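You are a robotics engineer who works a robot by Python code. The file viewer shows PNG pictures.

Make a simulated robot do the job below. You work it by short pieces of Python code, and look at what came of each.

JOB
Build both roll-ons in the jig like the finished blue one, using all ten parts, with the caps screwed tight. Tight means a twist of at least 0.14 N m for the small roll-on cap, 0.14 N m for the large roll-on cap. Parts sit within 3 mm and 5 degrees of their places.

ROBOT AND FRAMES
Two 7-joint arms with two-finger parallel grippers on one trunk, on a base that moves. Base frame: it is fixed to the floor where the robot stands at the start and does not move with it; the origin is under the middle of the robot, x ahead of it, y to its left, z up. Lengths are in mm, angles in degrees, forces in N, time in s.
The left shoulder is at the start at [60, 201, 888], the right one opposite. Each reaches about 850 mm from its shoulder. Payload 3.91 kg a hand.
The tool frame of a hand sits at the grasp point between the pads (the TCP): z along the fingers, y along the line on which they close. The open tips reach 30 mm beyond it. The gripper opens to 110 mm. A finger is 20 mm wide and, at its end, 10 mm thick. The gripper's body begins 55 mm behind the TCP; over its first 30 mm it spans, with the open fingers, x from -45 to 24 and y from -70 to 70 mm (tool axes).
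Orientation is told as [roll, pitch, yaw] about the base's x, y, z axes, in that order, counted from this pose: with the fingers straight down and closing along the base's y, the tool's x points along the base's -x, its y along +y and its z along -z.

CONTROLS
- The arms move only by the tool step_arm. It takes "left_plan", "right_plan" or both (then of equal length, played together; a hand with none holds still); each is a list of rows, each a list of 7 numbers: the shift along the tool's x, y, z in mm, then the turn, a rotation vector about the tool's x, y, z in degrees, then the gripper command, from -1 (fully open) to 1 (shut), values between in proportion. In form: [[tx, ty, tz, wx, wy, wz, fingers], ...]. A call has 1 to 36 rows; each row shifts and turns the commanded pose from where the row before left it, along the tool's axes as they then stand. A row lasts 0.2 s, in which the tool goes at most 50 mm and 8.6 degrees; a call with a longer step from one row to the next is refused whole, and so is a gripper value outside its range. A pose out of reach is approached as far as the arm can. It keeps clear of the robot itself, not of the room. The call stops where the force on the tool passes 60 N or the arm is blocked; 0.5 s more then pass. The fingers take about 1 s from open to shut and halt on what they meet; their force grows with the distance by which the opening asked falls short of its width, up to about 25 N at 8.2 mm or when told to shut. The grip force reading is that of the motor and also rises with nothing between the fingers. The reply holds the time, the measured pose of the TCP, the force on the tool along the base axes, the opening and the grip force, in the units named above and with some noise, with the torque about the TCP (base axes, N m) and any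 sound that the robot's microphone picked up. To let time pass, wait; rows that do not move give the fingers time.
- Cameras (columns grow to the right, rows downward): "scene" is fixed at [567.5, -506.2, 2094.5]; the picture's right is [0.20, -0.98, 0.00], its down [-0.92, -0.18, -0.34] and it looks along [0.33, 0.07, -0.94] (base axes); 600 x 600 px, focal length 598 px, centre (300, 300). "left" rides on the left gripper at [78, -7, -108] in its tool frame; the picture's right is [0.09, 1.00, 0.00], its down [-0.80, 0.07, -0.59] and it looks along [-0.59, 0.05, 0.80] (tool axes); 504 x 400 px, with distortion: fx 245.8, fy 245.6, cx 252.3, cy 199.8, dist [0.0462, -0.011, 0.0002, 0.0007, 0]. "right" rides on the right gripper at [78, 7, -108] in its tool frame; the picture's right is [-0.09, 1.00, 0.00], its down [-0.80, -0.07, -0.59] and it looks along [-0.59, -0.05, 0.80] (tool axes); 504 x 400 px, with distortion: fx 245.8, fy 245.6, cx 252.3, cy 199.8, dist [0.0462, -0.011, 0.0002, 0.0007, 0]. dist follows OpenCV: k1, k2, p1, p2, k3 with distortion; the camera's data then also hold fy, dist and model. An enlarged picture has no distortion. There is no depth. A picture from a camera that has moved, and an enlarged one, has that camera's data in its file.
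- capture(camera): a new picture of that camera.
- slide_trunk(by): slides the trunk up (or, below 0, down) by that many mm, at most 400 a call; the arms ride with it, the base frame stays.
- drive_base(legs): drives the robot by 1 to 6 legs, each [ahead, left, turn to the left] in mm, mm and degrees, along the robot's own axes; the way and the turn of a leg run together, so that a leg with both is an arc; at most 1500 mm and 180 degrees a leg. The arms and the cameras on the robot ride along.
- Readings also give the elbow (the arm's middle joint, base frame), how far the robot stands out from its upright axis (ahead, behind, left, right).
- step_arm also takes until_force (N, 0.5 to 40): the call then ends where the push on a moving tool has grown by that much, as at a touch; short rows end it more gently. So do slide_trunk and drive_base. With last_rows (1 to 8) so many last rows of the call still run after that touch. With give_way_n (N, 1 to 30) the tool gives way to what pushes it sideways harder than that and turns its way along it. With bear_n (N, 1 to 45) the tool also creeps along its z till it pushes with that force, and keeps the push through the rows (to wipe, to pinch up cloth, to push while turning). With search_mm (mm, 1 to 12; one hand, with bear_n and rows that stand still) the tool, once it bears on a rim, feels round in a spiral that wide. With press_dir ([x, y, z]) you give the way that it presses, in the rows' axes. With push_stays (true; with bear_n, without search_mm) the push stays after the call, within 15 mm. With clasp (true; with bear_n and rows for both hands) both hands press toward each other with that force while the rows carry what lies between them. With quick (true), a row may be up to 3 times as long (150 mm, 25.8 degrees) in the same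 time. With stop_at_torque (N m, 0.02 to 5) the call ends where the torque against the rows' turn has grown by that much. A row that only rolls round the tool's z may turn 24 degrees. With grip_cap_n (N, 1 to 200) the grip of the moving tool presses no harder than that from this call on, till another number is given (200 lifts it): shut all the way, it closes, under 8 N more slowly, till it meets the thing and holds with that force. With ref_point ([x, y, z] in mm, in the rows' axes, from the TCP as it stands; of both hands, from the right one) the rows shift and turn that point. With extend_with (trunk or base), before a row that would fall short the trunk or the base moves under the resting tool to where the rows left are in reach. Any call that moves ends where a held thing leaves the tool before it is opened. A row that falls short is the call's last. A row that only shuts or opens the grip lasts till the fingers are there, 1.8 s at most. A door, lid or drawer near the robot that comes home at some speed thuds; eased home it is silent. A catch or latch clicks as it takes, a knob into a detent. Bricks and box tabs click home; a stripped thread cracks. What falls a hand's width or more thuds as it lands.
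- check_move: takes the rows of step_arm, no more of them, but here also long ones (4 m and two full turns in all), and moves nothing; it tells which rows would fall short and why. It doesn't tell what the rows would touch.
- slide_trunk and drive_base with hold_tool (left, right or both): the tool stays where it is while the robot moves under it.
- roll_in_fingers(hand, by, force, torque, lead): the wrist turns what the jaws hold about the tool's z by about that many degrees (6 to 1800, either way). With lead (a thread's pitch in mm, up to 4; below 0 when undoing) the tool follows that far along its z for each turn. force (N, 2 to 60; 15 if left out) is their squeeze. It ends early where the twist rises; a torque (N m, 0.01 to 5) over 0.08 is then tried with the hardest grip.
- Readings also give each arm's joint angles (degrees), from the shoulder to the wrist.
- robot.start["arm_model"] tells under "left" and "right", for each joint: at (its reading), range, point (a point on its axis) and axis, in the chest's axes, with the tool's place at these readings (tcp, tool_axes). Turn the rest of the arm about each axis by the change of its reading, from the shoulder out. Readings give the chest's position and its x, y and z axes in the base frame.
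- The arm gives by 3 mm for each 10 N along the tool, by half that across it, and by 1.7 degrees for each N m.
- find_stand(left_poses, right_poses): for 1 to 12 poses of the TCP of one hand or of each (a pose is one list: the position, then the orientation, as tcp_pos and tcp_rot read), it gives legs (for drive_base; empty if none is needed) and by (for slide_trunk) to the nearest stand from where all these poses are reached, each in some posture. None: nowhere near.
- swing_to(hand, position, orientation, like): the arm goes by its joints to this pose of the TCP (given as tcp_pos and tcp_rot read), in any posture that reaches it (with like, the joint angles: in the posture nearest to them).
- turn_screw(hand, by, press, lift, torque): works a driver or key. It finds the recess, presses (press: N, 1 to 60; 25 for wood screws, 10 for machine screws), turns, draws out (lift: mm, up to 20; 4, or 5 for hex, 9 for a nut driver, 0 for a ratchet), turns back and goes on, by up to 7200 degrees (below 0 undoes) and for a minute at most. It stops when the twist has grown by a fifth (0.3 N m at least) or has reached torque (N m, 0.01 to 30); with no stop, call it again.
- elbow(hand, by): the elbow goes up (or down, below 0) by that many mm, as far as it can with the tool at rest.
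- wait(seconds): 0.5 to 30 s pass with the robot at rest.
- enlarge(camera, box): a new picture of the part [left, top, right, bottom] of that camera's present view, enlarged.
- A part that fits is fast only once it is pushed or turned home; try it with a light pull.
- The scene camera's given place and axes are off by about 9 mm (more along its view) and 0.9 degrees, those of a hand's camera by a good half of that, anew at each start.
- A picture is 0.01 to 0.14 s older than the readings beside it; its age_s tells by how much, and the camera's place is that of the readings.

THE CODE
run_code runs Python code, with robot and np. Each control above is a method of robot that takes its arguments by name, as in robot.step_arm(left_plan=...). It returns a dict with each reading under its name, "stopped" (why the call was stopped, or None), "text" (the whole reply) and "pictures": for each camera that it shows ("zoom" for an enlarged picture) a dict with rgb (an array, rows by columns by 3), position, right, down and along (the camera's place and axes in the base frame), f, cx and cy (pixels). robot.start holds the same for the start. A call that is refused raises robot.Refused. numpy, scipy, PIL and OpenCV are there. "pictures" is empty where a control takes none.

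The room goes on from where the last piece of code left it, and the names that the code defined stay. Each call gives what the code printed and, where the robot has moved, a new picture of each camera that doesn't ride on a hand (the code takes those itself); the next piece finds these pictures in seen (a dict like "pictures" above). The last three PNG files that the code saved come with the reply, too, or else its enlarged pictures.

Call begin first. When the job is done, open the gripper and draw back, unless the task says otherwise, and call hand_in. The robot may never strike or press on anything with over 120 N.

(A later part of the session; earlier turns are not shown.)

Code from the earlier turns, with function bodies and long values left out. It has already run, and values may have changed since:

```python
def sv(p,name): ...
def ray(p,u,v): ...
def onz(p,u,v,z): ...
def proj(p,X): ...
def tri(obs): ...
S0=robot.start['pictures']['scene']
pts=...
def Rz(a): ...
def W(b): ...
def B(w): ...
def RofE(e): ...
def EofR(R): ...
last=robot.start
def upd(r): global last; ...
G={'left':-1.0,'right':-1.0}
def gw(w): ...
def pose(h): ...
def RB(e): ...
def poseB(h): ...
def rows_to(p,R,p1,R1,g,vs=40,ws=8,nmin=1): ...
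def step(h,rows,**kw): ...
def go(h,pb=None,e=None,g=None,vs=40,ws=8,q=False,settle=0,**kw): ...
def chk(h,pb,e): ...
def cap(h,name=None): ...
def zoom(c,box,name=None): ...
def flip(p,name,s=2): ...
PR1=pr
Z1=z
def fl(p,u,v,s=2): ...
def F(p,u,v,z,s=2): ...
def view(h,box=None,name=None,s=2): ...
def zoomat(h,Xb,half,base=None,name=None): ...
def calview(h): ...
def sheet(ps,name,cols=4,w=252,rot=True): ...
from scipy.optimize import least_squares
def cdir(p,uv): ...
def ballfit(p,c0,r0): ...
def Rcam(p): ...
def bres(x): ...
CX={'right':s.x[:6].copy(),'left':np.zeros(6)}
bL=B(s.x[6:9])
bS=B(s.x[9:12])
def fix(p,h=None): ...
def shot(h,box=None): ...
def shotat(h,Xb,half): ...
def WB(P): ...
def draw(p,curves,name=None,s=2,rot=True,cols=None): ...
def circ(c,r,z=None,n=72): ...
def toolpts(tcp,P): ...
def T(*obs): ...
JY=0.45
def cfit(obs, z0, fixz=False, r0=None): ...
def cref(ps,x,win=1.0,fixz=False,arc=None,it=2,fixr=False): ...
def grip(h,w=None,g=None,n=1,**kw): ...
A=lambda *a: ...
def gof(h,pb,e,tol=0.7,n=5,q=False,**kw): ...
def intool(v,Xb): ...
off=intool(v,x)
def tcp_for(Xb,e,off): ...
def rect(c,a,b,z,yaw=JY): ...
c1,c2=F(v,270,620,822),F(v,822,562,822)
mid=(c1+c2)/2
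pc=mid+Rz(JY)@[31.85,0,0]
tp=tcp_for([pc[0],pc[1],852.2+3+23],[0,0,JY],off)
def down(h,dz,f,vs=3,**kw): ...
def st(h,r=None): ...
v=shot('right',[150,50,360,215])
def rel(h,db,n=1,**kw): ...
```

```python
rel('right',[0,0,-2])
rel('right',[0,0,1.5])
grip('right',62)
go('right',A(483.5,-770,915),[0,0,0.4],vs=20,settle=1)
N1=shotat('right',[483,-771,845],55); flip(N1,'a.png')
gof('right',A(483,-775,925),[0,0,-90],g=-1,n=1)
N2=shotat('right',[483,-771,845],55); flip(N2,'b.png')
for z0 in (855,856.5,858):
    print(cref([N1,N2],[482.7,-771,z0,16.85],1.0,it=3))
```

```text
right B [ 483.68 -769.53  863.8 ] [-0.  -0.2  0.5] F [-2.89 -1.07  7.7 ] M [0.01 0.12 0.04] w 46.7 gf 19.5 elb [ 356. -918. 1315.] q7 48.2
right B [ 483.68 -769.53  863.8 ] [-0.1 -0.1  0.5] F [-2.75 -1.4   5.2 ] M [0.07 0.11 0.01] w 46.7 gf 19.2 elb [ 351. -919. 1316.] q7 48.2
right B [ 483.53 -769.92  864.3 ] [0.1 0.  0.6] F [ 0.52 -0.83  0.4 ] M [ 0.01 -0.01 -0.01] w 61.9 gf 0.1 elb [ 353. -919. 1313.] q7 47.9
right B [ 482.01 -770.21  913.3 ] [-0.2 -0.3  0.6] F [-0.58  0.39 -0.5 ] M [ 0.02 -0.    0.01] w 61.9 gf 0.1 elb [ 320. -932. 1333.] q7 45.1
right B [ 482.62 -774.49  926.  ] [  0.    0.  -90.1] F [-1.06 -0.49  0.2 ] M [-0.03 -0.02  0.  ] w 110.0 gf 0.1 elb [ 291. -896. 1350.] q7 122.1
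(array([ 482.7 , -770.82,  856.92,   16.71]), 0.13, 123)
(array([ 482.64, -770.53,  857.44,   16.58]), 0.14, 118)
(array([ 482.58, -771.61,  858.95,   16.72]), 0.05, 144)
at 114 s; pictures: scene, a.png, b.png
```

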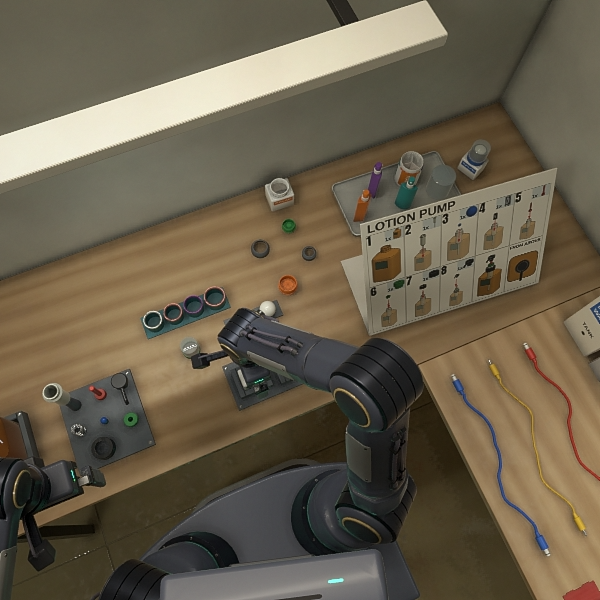

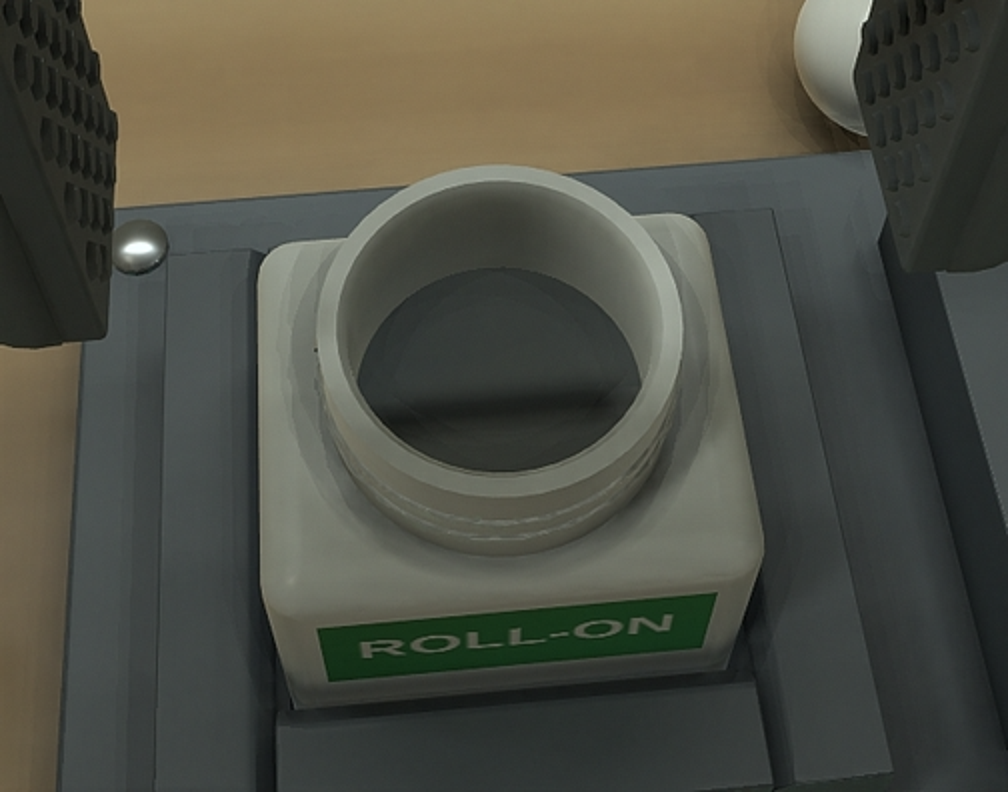

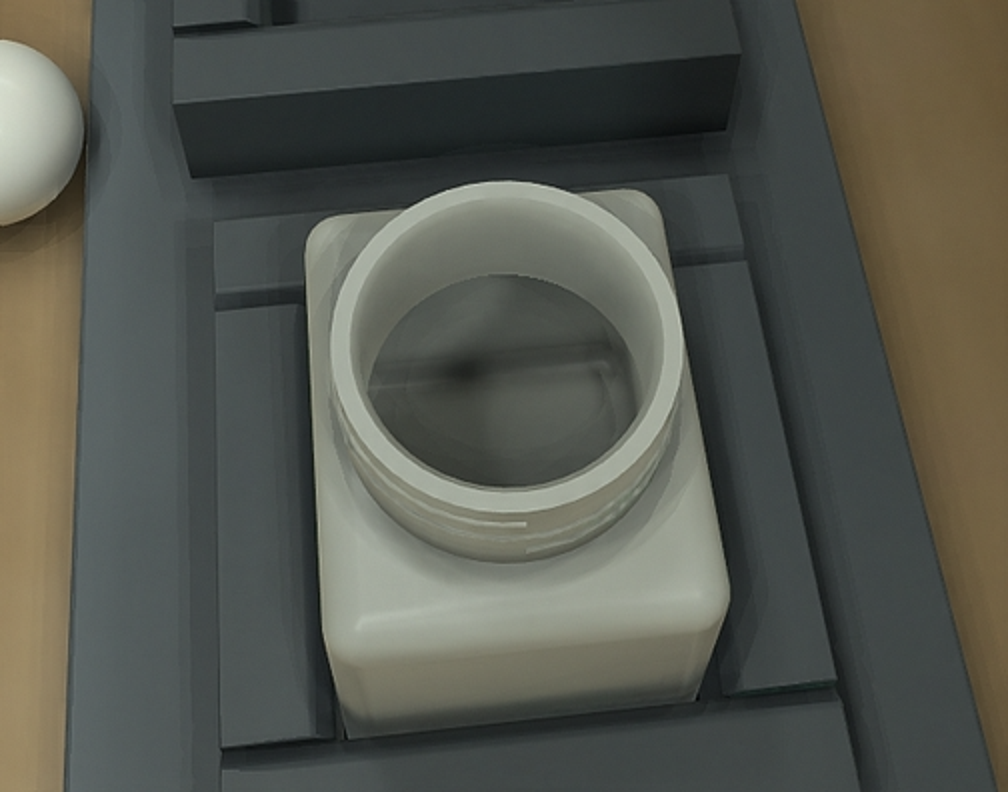

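```python
go('right',A(540,-800,1000),[0,-10,0],q=True)
go('left',A(280,-400,1150),[0,0,0],q=True)
r=upd(robot.drive_base(legs=[[35,-70,-0.4]],until_force=15)); st('right',r); st('left'); print(B([*last['robot x, y, heading'][:2],0]),last['robot x, y, heading'],last['stands out'])
go('right',A(680,-930,950),[0,-15,0],settle=1)
v=shot('right'); flip(v,'a.png'); VF=v
```

```text
right B [ 574.25 -873.08  997.8 ] [  0.1 -10.3  -0.2] F [0.92 0.11 0.3 ] M [0.   0.02 0.01] w 110.0 gf 0.1 elb [  305. -1017.  1350.] q7 36.1
left B [ 319.22 -468.99 1148.3 ] [-0.2  0.  -0.2] F [-0.05  0.64  0.1 ] M [0.02 0.01 0.  ] w 110.1 gf 0.0 elb [  48. -341. 1265.] q7 24.5
[ 131.2  -747.21    0.  ] [526.6, -546.1, 33.9] [474.0, 287.0, 483.0, 339.0]
right B [ 679.71 -928.65  952.  ] [ -0.  -14.7  -0.1] F [-0.03 -0.58  0.3 ] M [0.   0.02 0.06] w 110.0 gf 0.0 elb [  376. -1018.  1317.] q7 23.9
at 122 s; pictures: scene, a.png
```

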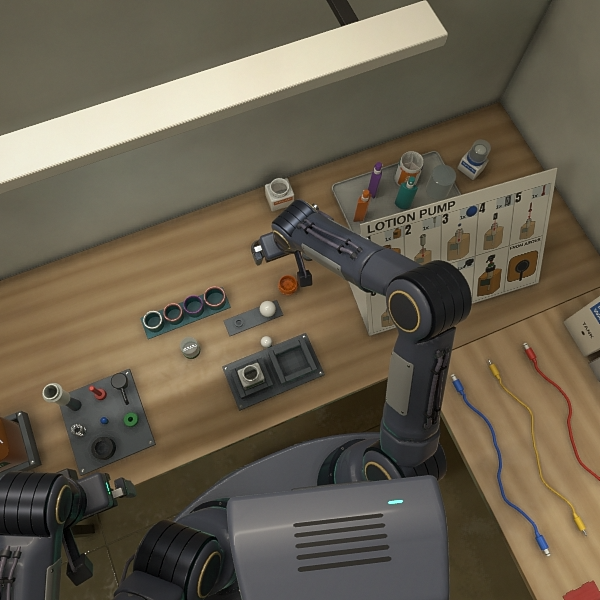

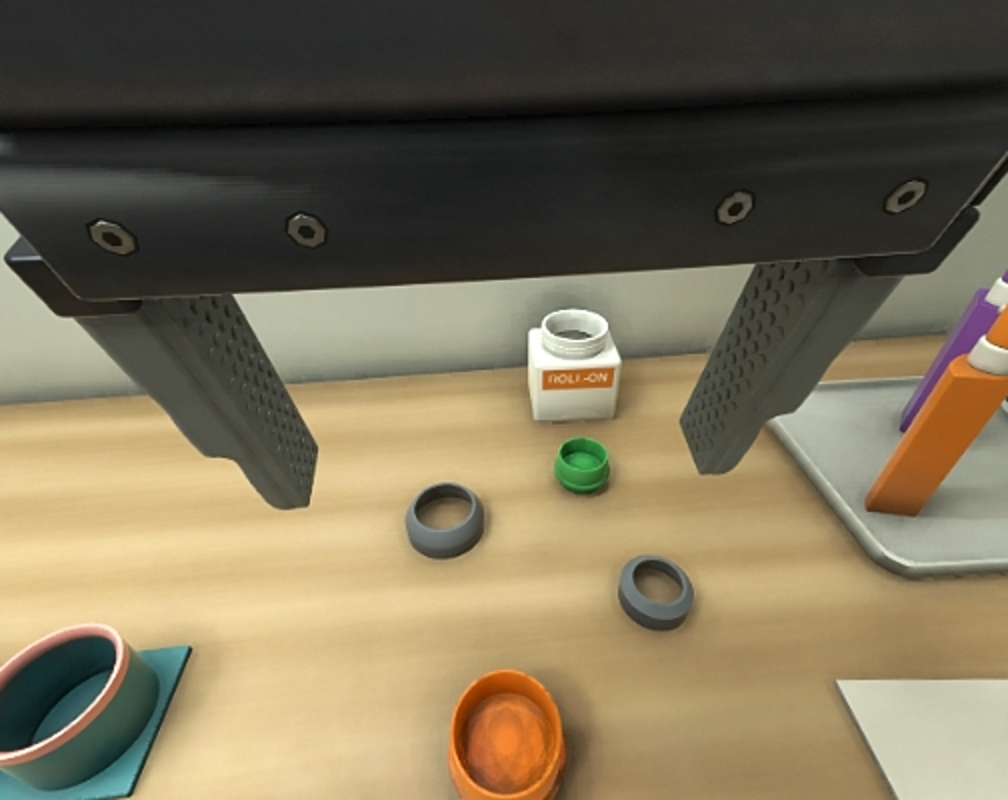

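```python
est=dict(gh=F(v,582,466,812),oh=F(v,507,740,815),rL=F(v,445,520,808),rS=F(v,656,592,808),bb=F(v,574,370,835)); print(est)
ZA={k:shotat('right',est[k],28 if k!='oh' else 40) for k in est}
go('right',A(640,-930,880),[0,-40,0],settle=1)
ZB={k:shotat('right',est[k],28 if k!='oh' else 45) for k in est}
v=shot('right'); flip(v,'a.png')
sheet([ZA[k] for k in('gh','oh','rL','rS')],'b.png',2,504); sheet([ZB[k] for k in('gh','oh','rL','rS')],'c.png',2,504)
```

```text
{'gh': array([ 788.72, -982.63,  812.  ]), 'oh': array([ 654.14, -925.21,  815.  ]), 'rL': array([ 760.95, -901.41,  808.  ]), 'rS': array([ 708.41, -999.98,  808.  ]), 'bb': array([ 855.79, -990.26,  835.  ])}
right B [ 639.28 -932.62  878.2 ] [  0.3 -40.1  -0.1] F [-0.5  -0.75  0.2 ] M [ 0.01 -0.01  0.01] w 110.0 gf 0.1 elb [ 373. -839. 1304.] q7 53.0
at 123 s; pictures: scene, a.png, b.png, c.png
```

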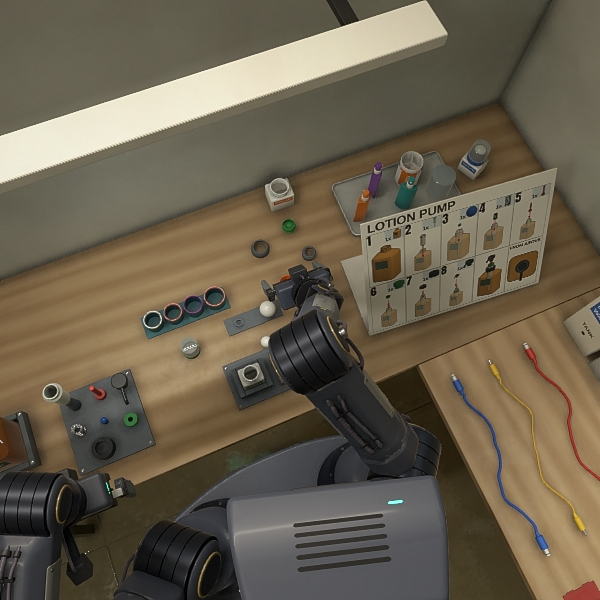

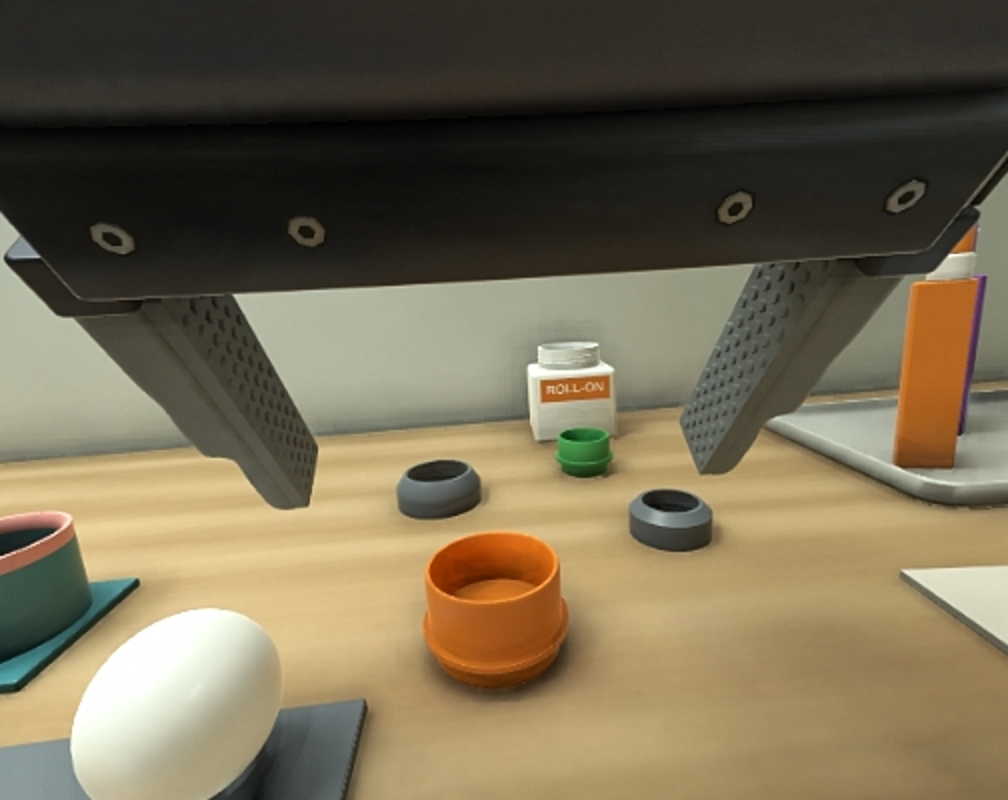

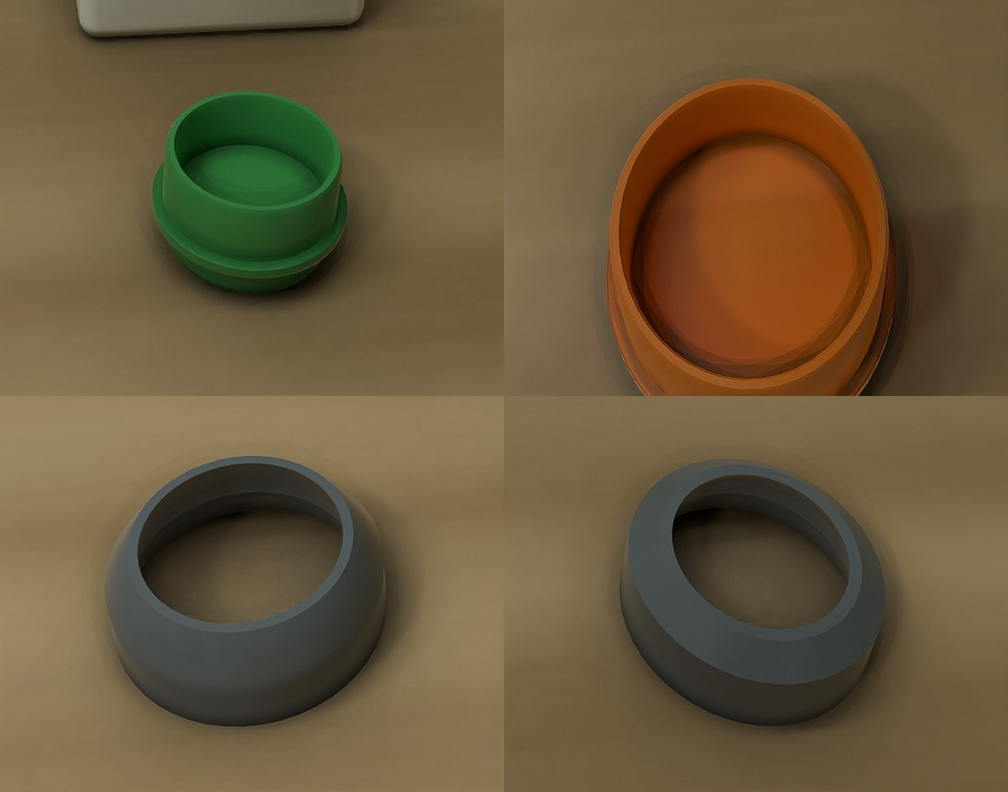

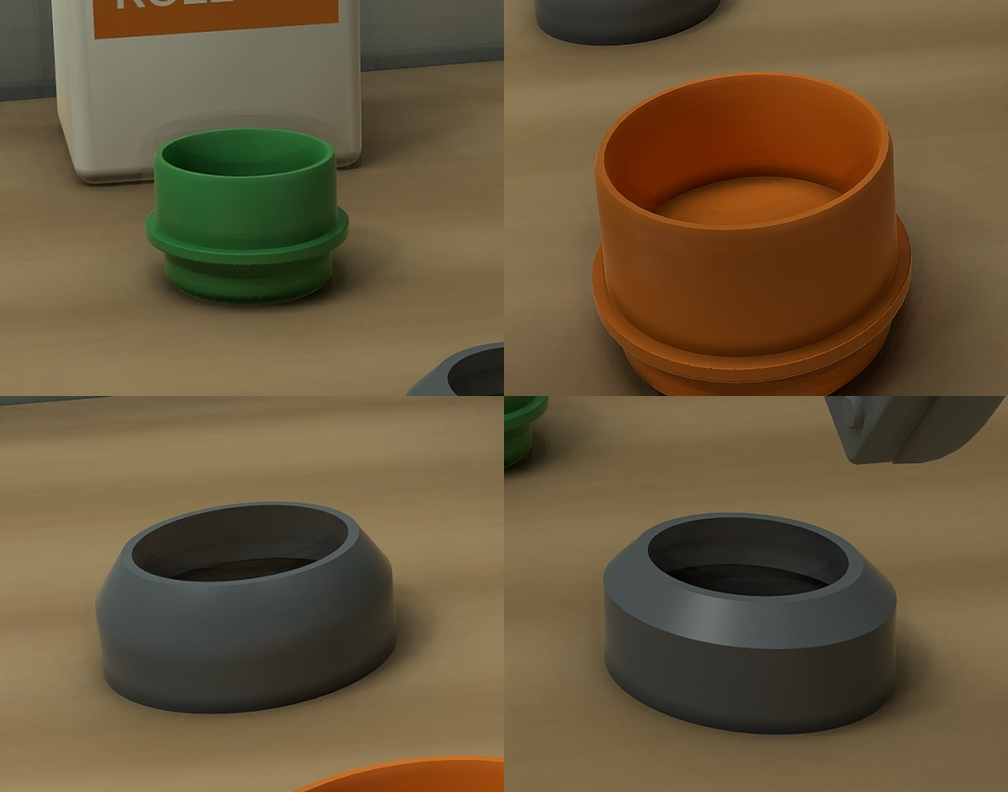

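```python
def S2(i,L): return [((u-504*(i%2))*2+.5,(v-396*(i//2))*2+.5) for u,v in L]
R_={}
R_['gh_in']=cfit([(ZA['gh'],S2(0,[(174,146),(250,97),(336,158),(260,206)])),(ZB['gh'],S2(0,[(161,157),(250,129),(328,150),(245,174)]))],820)
R_['gh_fl']=cfit([(ZA['gh'],S2(0,[(152,192),(347,208),(250,270)])),(ZB['gh'],S2(0,[(146,224),(349,219),(248,256)]))],810)
R_['gh_bot']=cfit([(ZA['gh'],S2(0,[(250,293),(200,277),(300,280)])),(ZB['gh'],S2(0,[(248,304),(180,290),(315,291)]))],799)
R_['oh_in']=cfit([(ZA['oh'],S2(1,[(619,235),(748,84),(881,235),(750,378)])),(ZB['oh'],S2(1,[(603,162),(755,74),(886,138),(735,224)]))],826)
R_['rL_in']=cfit([(ZA['rL'],S2(2,[(138,552),(250,463),(344,530),(232,623)])),(ZB['rL'],S2(2,[(132,556),(260,505),(348,528),(220,581)]))],815)
R_['rL_bot']=cfit([(ZA['rL'],S2(2,[(235,726),(140,691),(345,688)])),(ZB['rL'],S2(2,[(215,713),(120,693),(370,668)]))],799)
R_['rS_in']=cfit([(ZA['rS'],S2(3,[(672,530),(745,474),(849,575),(780,629)])),(ZB['rS'],S2(3,[(648,551),(735,517),(849,566),(760,596)]))],815)
R_['rS_sh']=cfit([(ZA['rS'],S2(3,[(630,545),(785,685),(885,598),(680,645)])),(ZB['rS'],S2(3,[(604,583),(770,648),(897,603),(660,627)]))],811)
R_['rS_bot']=cfit([(ZA['rS'],S2(3,[(770,726),(660,680),(840,703)])),(ZB['rS'],S2(3,[(775,734),(650,706),(870,714)]))],799)
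for k in R_: print(k,R_[k])
for k in('gh','oh','rL','rS'):
    R_[k]=cref([ZA[k],ZB[k]],R_[k+'_in'][0],0.5); print(k,R_[k])
```

```text
gh_in (array([ 792.65, -982.7 ,  818.92,   13.24]), 0.73)
gh_fl (array([ 793.74, -982.95,  806.38,   16.57]), 0.39)
gh_bot (array([ 793.65, -982.94,  797.17,   13.07]), 0.42)
oh_in (array([ 655.4 , -924.65,  823.3 ,   18.55]), 0.46)
rL_in (array([ 766.56, -900.36,  813.83,   15.81]), 0.45)
rL_bot (array([ 764.98, -900.06,  797.5 ,   20.78]), 0.65)
rS_in (array([  712.9 , -1001.  ,   810.94,    11.43]), 0.38)
rS_sh (array([  712.68, -1000.97,   807.23,    16.55]), 0.47)
rS_bot (array([  712.61, -1000.78,   796.89,    16.49]), 0.23)
gh (array([ 793.31, -983.18,  818.64,   13.38]), 0.06, 123)
oh (array([ 655.38, -924.65,  823.34,   18.41]), 0.07, 123)
rL (array([ 766.66, -900.5 ,  813.73,   15.84]), 0.06, 124)
rS (array([  712.97, -1001.33,   810.81,    11.4 ]), 0.04, 123)
at 123 s; pictures: none, as the robot has not moved
```

```python
ZT=797.0
go('right',A(680,-940,930),[0,-20,0],q=True)
gh=R_['gh'][0].copy()
gof('right',A(gh[0]+1,gh[1]+1.7,875),[0,0,0],g=gw(50))
v=shotat('right',gh[:3],60); x,e,n=cref([v],gh,1.2,fixz=True,it=3); print(x,e,n,intool(v,x))
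draw(v,[circ(x,x[3])],'a.png'); flip(shot('right'),'b.png')
```

```text
right B [ 794.22 -981.53  875.4 ] [ 0.4  0.1 -0.1] F [0.42 0.44 0.4 ] M [-0.01 -0.01 -0.01] w 49.6 gf 0.1 elb [  496. -1020.  1171.] q7 7.3
[ 792.19 -984.31  818.64   13.64] 0.12 73 [ 1.93 -3.18 56.74]
at 127 s; pictures: scene, a.png, b.png
```

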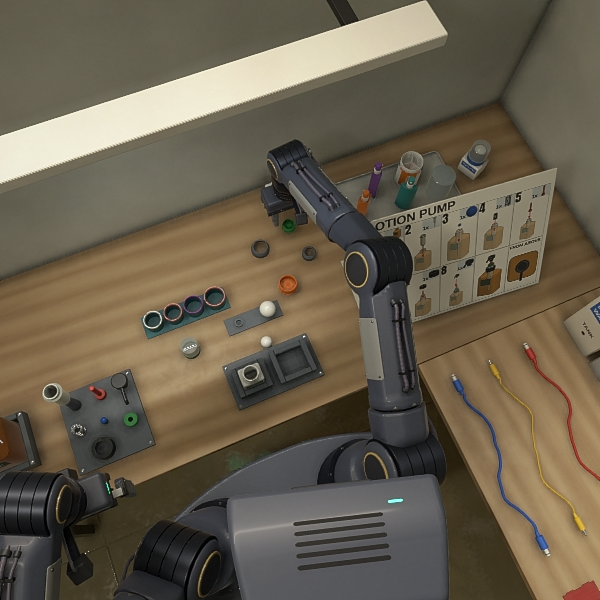

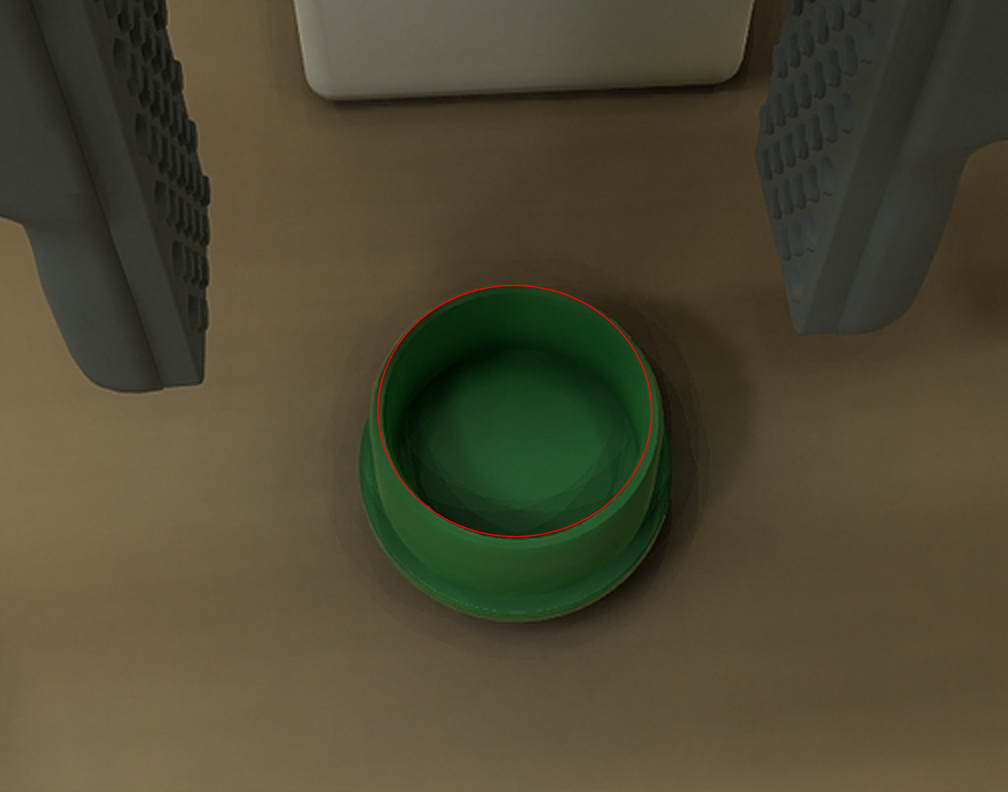

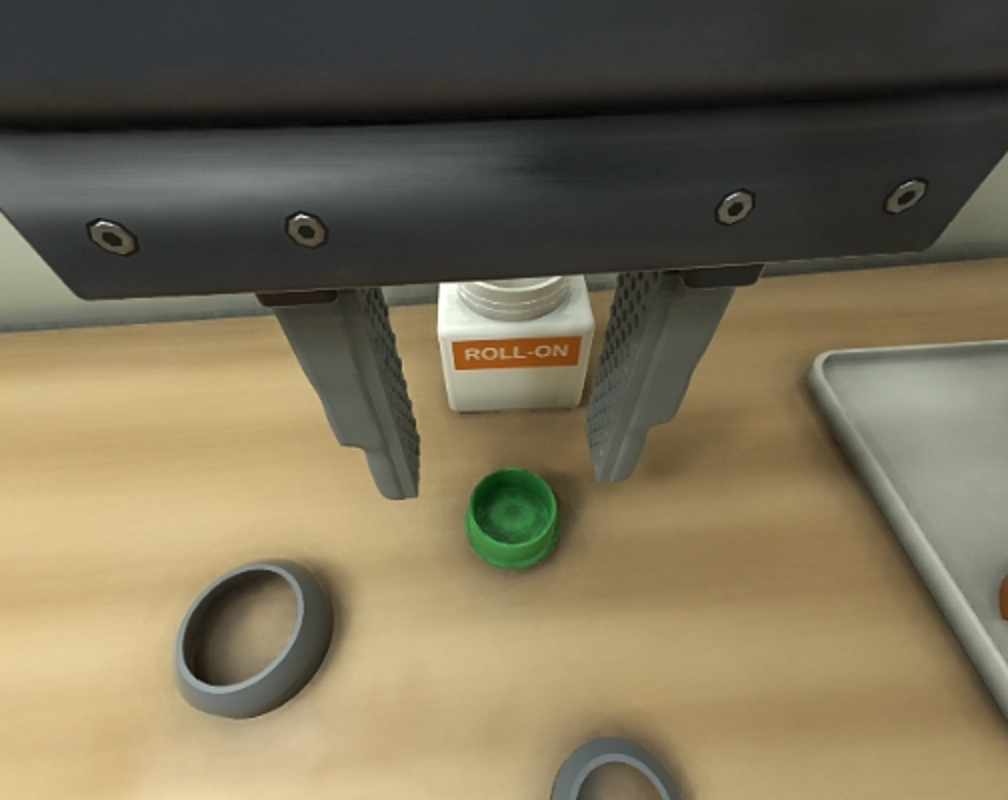

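```python
# scene calibration from first enlargements (box a: 130..350 x160..380 ; box b: 130..340 x 260/..)
Sz=zoom('scene',[210,170,330,290]); Sz2=zoom('scene',[210,295,330,415])
sv(Sz,'a.png'); sv(Sz2,'b.png')
Sz3=zoom('scene',[330,150,570,390]); sv(Sz3,'c.png')
```

```text
at 127 s; pictures: a.png, b.png, c.png
```

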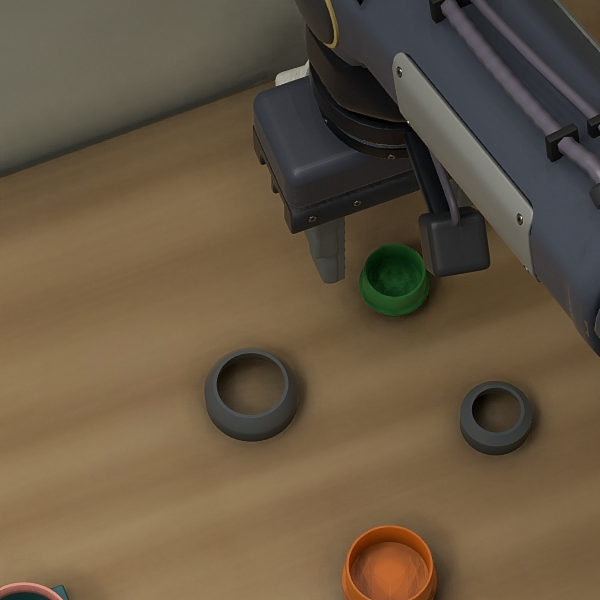

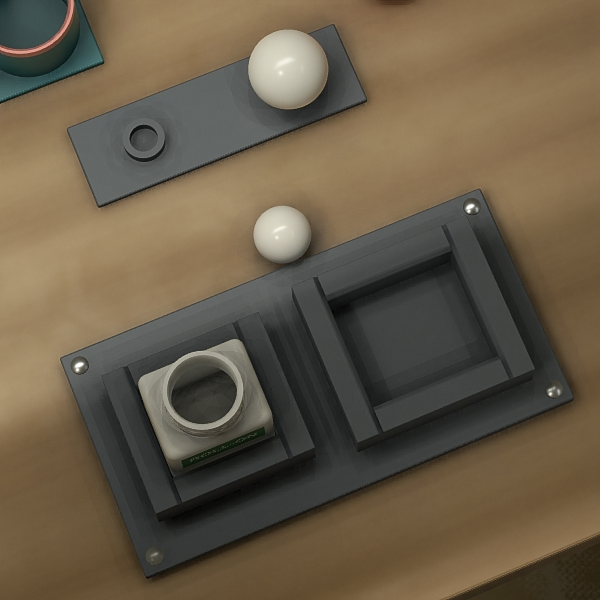

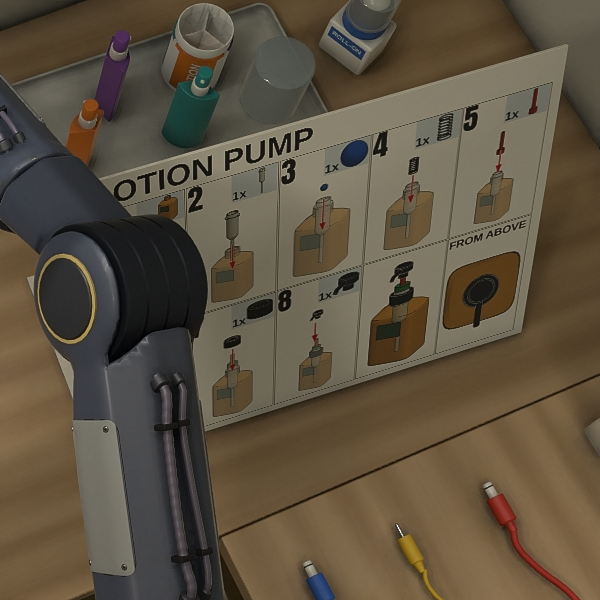

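```python
SC=[(Sz,395,270,[792.8,-983.7,818.6]),(Sz,252,384,[766.6,-900.5,813.7]),(Sz,497.5,410,[713,-1001.3,810.8]),(Sz,389,568,[655.4,-924.7,823.3]),(Sz2,288,69,bL),(Sz2,282.5,234.5,bS),(Sz2,204.5,391,[482.6,-771.4,858.5]),(Sz2,534,369,[446.8,-906.3,822]),(Sz2,293,287,[520.2,-824,822])]
def sres(x):
    CX['scene']=x; return np.r_[np.concatenate([(proj(fix(p,'scene'),W(X))[0]-[u,v_])*.45 for p,u,v_,X in SC]),x[:3]/.6*.7,x[3:5]/7*.7,x[5]/15*.7]
s=least_squares(sres,np.zeros(6)); CX['scene']=s.x; print(s.x,s.fun)
SF=fix(S0,'scene'); P1=fix(PR1,'right'); Z1f=fix(Z1,'right')
def T2(*obs):
    X,e=tri(obs); return B(X),round(max(e),1)
print('card top left',T2((SF,340+56*220/600,160+175*220/600),fl(P1,690,342)))
print('card bottom left',T2((SF,340+82*220/600,160+479*220/600),fl(P1,863,686)))
print('card back left',T2((SF,340+2*220/600,160+276*220/600),fl(P1,591,668)))
print('corner',T2((SF,500,102),fl(P1,395,372)))
Sz3f=fix(Sz3,'scene')
print('card bottom right',B(onz(Sz3f,521,333,799)),'top right',[B(onz(Sz3f,567,44,z)) for z in (1050,1065,1080)])
print('card back right',F(Z1f,645,560,799),'cap',F(Z1f,558,486,797),F(Z1f,492,485,797),F(Z1f,626,483,797),F(Z1f,558,518,797),'sample',T2((SF,430+303/6,120+178/6),fl(Z1f,220,365)))
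print('wall',F(Z1f,100,404,797),F(Z1f,780,380,797))
for k in ('edge1','edge2','edge3','side','back','corner'): print(k,B(onz(SF,*pts[k],797)))
```

```text
[ 0.31  0.66 -0.46  4.1   0.74  8.1 ] [ 0.48  0.98  0.19 -0.16 -0.95 -0.5   0.41 -2.44  0.24  1.55  0.09  0.13  0.39  0.22 -0.69  0.16 -0.13  0.03  0.36  0.78 -0.54  0.41  0.07  0.38]
card top left (array([  627.45, -1065.12,  1057.35]), 0.4)
card bottom left (array([  477.71, -1053.24,   795.05]), 1.9)
card back left (array([  667.49, -1063.59,   801.45]), 1.2)
corner (array([  929.74, -1634.71,   798.95]), 3.7)
card bottom right [  442.57 -1466.99   799.  ] top right [array([  597.5 , -1488.13,  1050.  ]), array([  591.57, -1477.33,  1065.  ]), array([  585.64, -1466.53,  1080.  ])]
card back right [  637.74 -1485.42   799.  ] cap [  662.86 -1550.13   797.  ] [  687.28 -1552.87   797.  ] [  637.56 -1550.74   797.  ] [  664.83 -1523.71   797.  ] sample (array([  775.77, -1465.37,   884.33]), 1.8)
wall [  844.6  -1641.88   797.  ] [  565.4 -1642.2   797. ]
edge1 [ 366.04 -189.85  797.  ]
edge2 [  372.61 -1119.86   797.  ]
edge3 [  380.1  -1596.87   797.  ]
side [ -133.25 -1123.4    797.  ]
back [ 921.85 -316.71  797.  ]
corner [  926.6  -1634.91   797.  ]
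at 127 s; pictures: none, as the robot has not moved
```

```python
r=gof('right',A(792.7,-982.4,840),[0,0,0],vs=12,until_force=4)
v=shot('right',[170,70,340,205]); flip(v,'a.png')
if not r['stopped']:
    grip('right',g=1,grip_cap_n=20); grip('right',g=1,n=2)
    zg=poseB('right')[0][2]
    v=shot('right',[170,70,340,205]); flip(v,'b.png')
```

```text
right B [ 793.16 -982.74  839.3 ] [0.1 0.  0. ] F [-0.86 -0.38 -0.6 ] M [-0.02 -0.02  0.  ] w 49.6 gf 0.0 elb [  504. -1019.  1159.] q7 7.5
right B [ 793.24 -982.8   839.6 ] [ 0.1  0.1 -0.1] F [0.14 0.39 0.  ] M [-0.01  0.03 -0.01] w 32.1 gf 19.2 elb [  503. -1020.  1156.] q7 7.5
right B [ 793.19 -982.88  839.7 ] [ 0.1  0.1 -0.1] F [ 0.39 -0.14  0.4 ] M [0.01 0.04 0.  ] w 32.1 gf 19.1 elb [  503. -1020.  1156.] q7 7.5
at 134 s; pictures: scene, a.png, b.png
```

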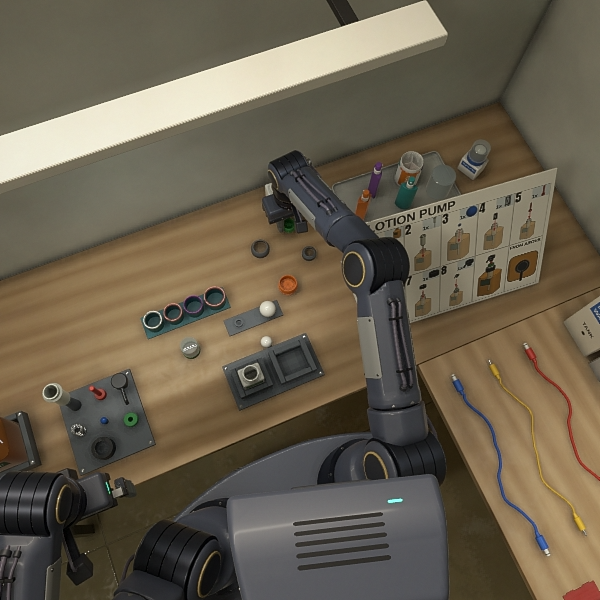

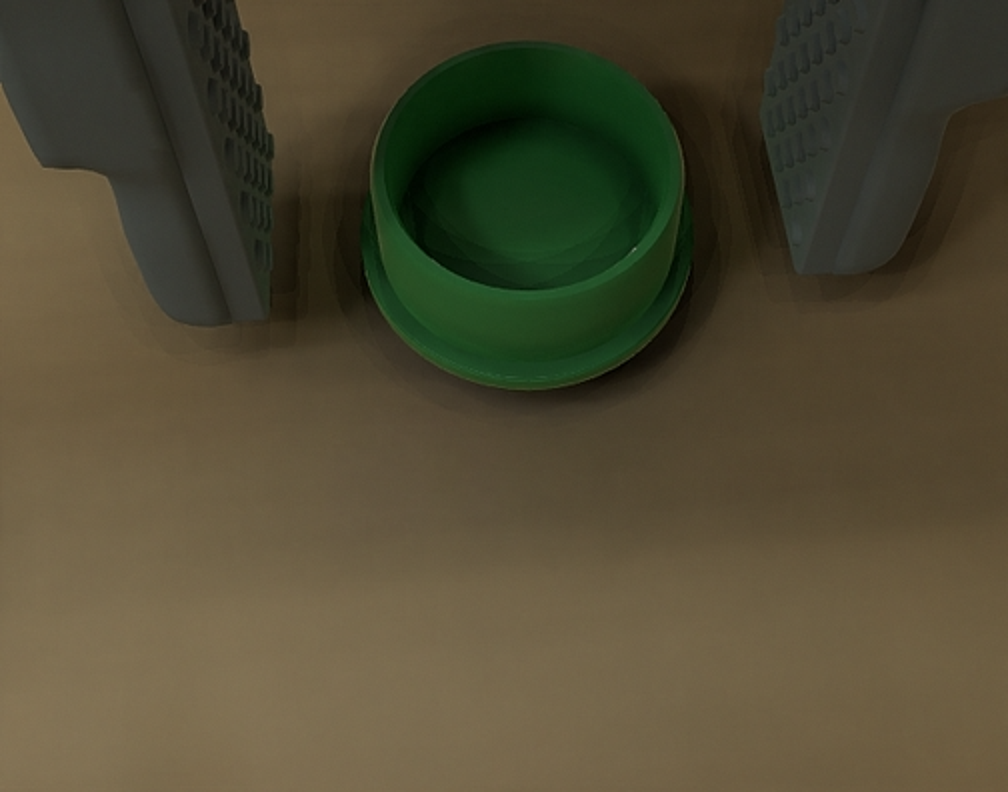

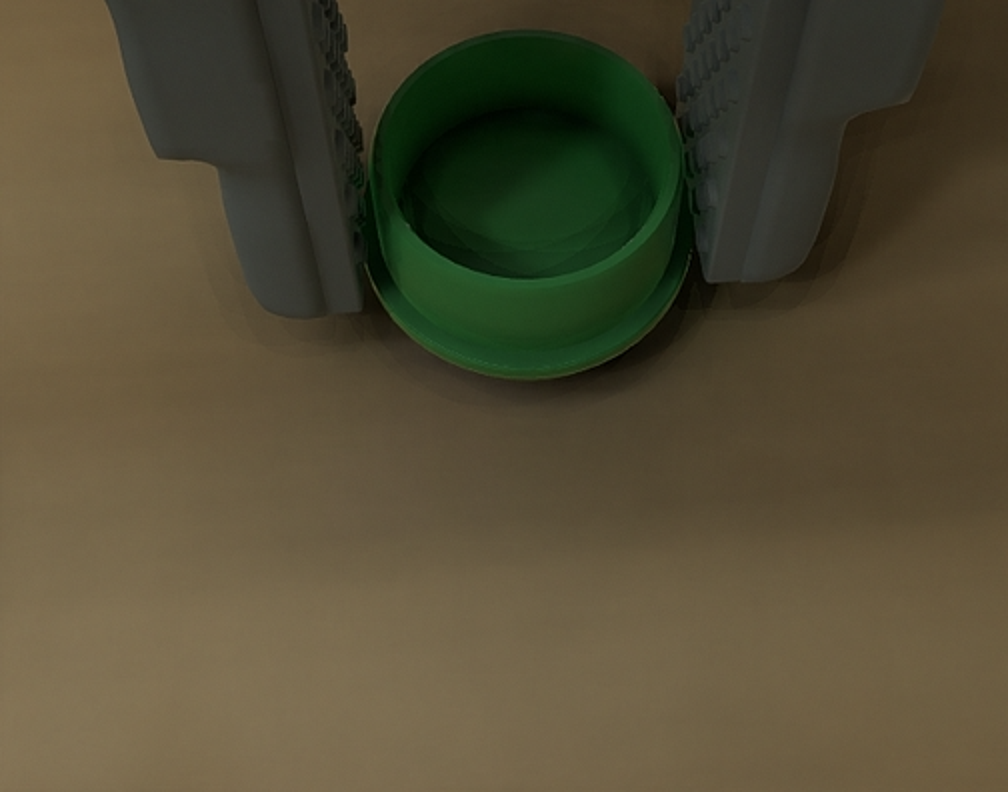

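```python
grip('right',42)
gof('right',A(793.2,-982.8,843),[0,0,0])
grip('right',g=1); grip('right',g=1,n=2)
zg=poseB('right')[0][2]
v=shot('right',[170,70,340,205]); flip(v,'b.png')
```

```text
right B [ 793.13 -982.24  838.9 ] [ 0.1  0.1 -0.1] F [ 0.5   0.03 -1.  ] M [ 0.02 -0.03 -0.01] w 41.6 gf 0.0 elb [  503. -1020.  1156.] q7 7.5
right B [ 793.66 -982.35  842.8 ] [ 0.1  0.3 -0.1] F [ 0.94 -0.39 -0.5 ] M [-0.01 -0.    0.  ] w 41.6 gf 0.2 elb [  503. -1020.  1157.] q7 7.4
right B [ 793.19 -982.52  843.3 ] [-0.2  0.2 -0.2] F [-0.19  0.25  0.1 ] M [-0.01 -0.03  0.03] w 29.3 gf 19.5 elb [  503. -1020.  1159.] q7 7.5
right B [ 793.05 -982.55  843.2 ] [-0.2  0.2 -0.2] F [-0.5   0.34  0.3 ] M [ 0.01  0.02 -0.01] w 29.3 gf 19.6 elb [  503. -1020.  1159.] q7 7.5
at 139 s; pictures: scene, b.png
```

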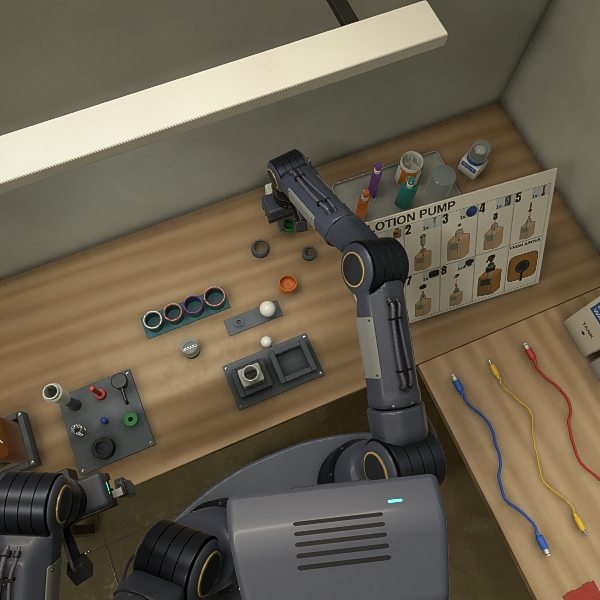

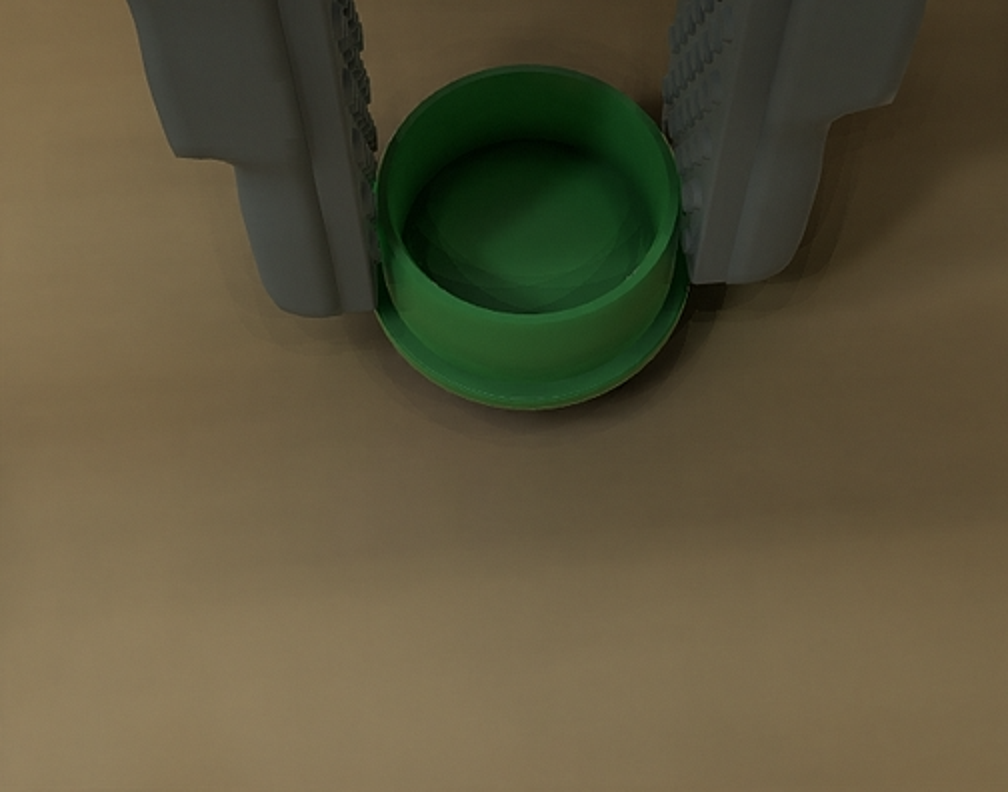

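```python
go('right',A(790,-978,900),[0,0,0],vs=20,q=True)
go('right',A(640,-880,950),[0,0,0],q=True)
gof('right',A(483.5,-769.7,935),[0,0,0])
v=shot('right',[170,70,340,205]); flip(v,'a.png'); VH=v
chk('left',[483,-590,1000],[0,-50,-90])
chk('left',[483,-600,915],[0,-50,-90])
```

```text
right B [ 484.09 -769.45  935.1 ] [0.1 0.  0.3] F [-0.78  0.28  0.5 ] M [-0.01  0.01 -0.02] w 29.3 gf 19.9 elb [ 354. -977. 1336.] q7 57.2
every row is in reach
every row is in reach
at 145 s; pictures: scene, a.png
```

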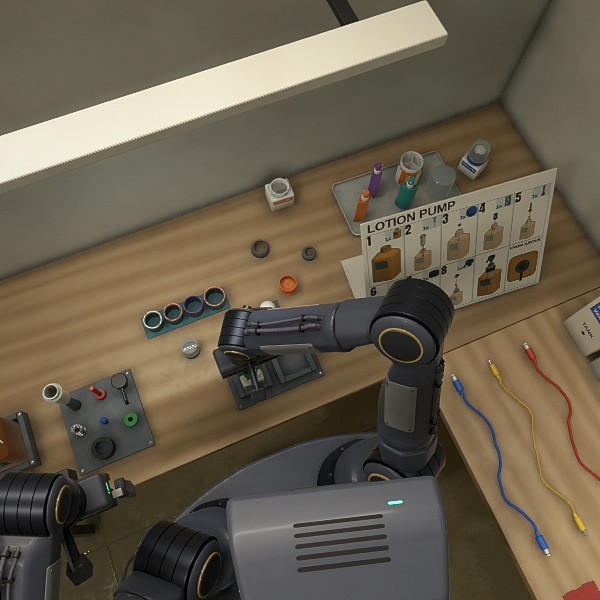

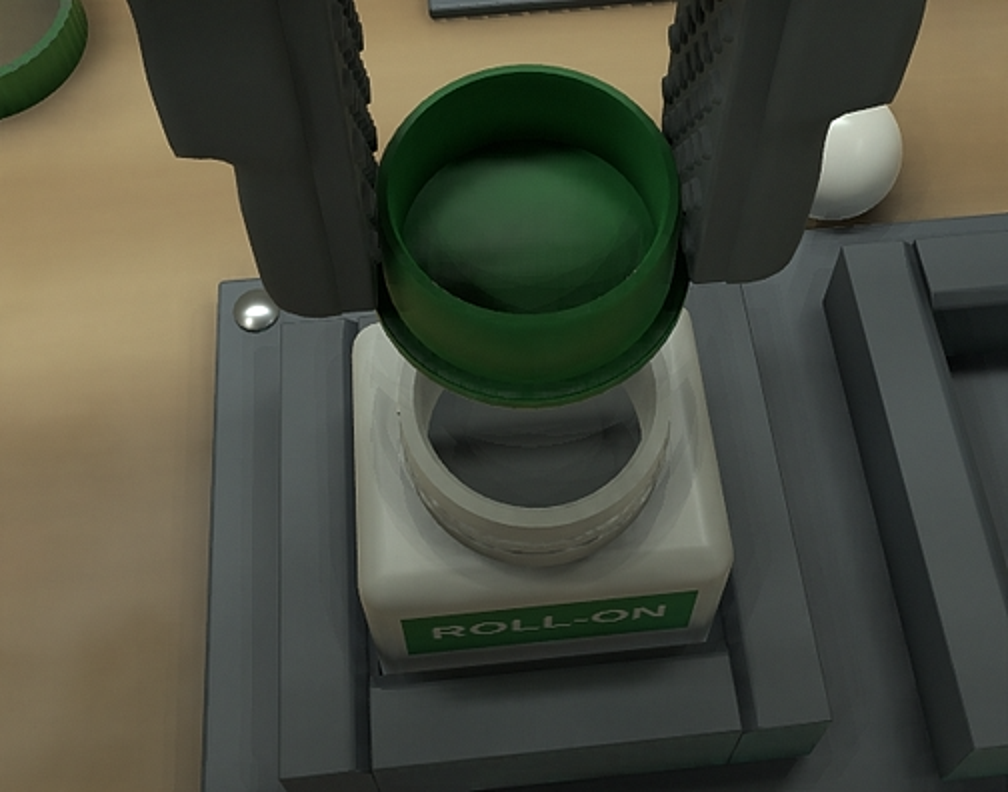

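```python
go('left',A(450,-540,1100),[0,-25,-60],q=True)
go('left',A(483,-590,1000),[0,-45,-90],settle=1)
v=shot('left'); flip(v,'a.png')
print('pump body top',[B(onz(SF,52,392,z)) for z in (900,930,960)],'stem',[B(onz(SF,92,388,z)) for z in (850,880)], 'base',B(onz(SF,75,404,803)),B(onz(SF,101,394,803)))
```

```text
left B [ 481.93 -590.43 1002.4 ] [  0.  -45.2 -89.8] F [ 0.81  0.3  -1.1 ] M [-0.01 -0.01  0.01] w 110.1 gf 0.0 elb [ 238. -257. 1205.] q7 -68.8
pump body top [array([ 587.55, -391.53,  900.  ]), array([ 577.44, -400.38,  930.  ]), array([ 567.33, -409.23,  960.  ])] stem [array([ 581.13, -455.31,  850.  ]), array([ 571.59, -462.25,  880.  ])] base [ 576.4  -401.56  803.  ] [ 576.14 -458.67  803.  ]
at 149 s; pictures: scene, a.png
```

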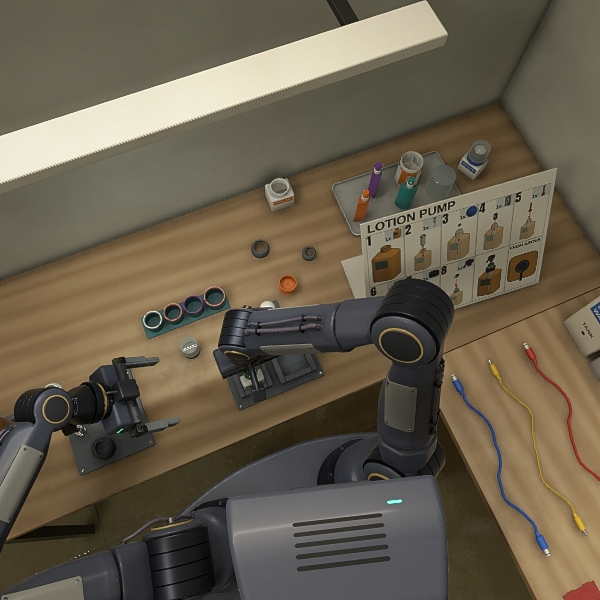

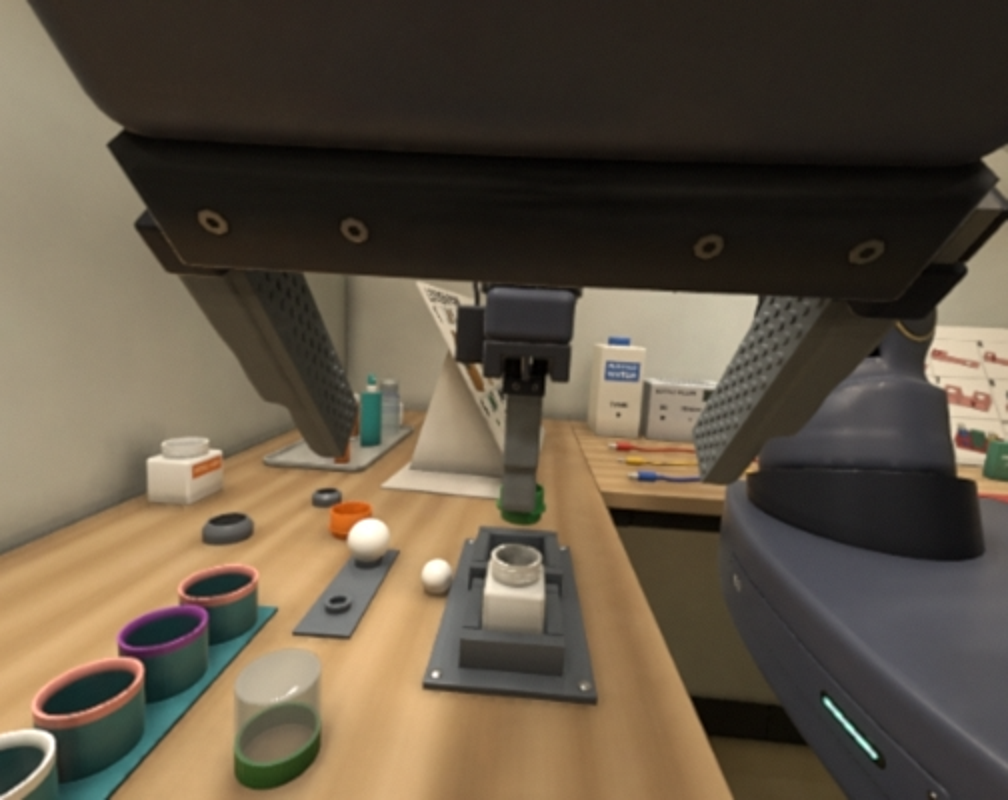

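```python
go('left',A(476,-600,915),[0,-48,-90],vs=20,settle=1,until_force=8)
gof('right',A(483.5,-769.7,909),[0,0,0],vs=15)
def side(Xb,half=34,name='b.png'):
    v=shotat('left',Xb,half); flip(v,name); return v
vl=side([483,-771,860])
v=shot('right',[170,70,340,205]); flip(v,'a.png')
```

```text
left B [ 475.25 -598.72  913.9 ] [  0.4 -48.  -90.6] F [0.06 0.44 0.5 ] M [0.03 0.04 0.01] w 110.1 gf 0.1 elb [ 267. -235. 1153.] q7 -72.6
right B [ 483.62 -769.61  909.5 ] [ 0.1  0.  -0.2] F [ 0.27 -0.67  0.4 ] M [-0.   -0.02 -0.02] w 29.3 gf 19.5 elb [ 366. -966. 1328.] q7 59.1
at 155 s; pictures: scene, b.png, a.png
```

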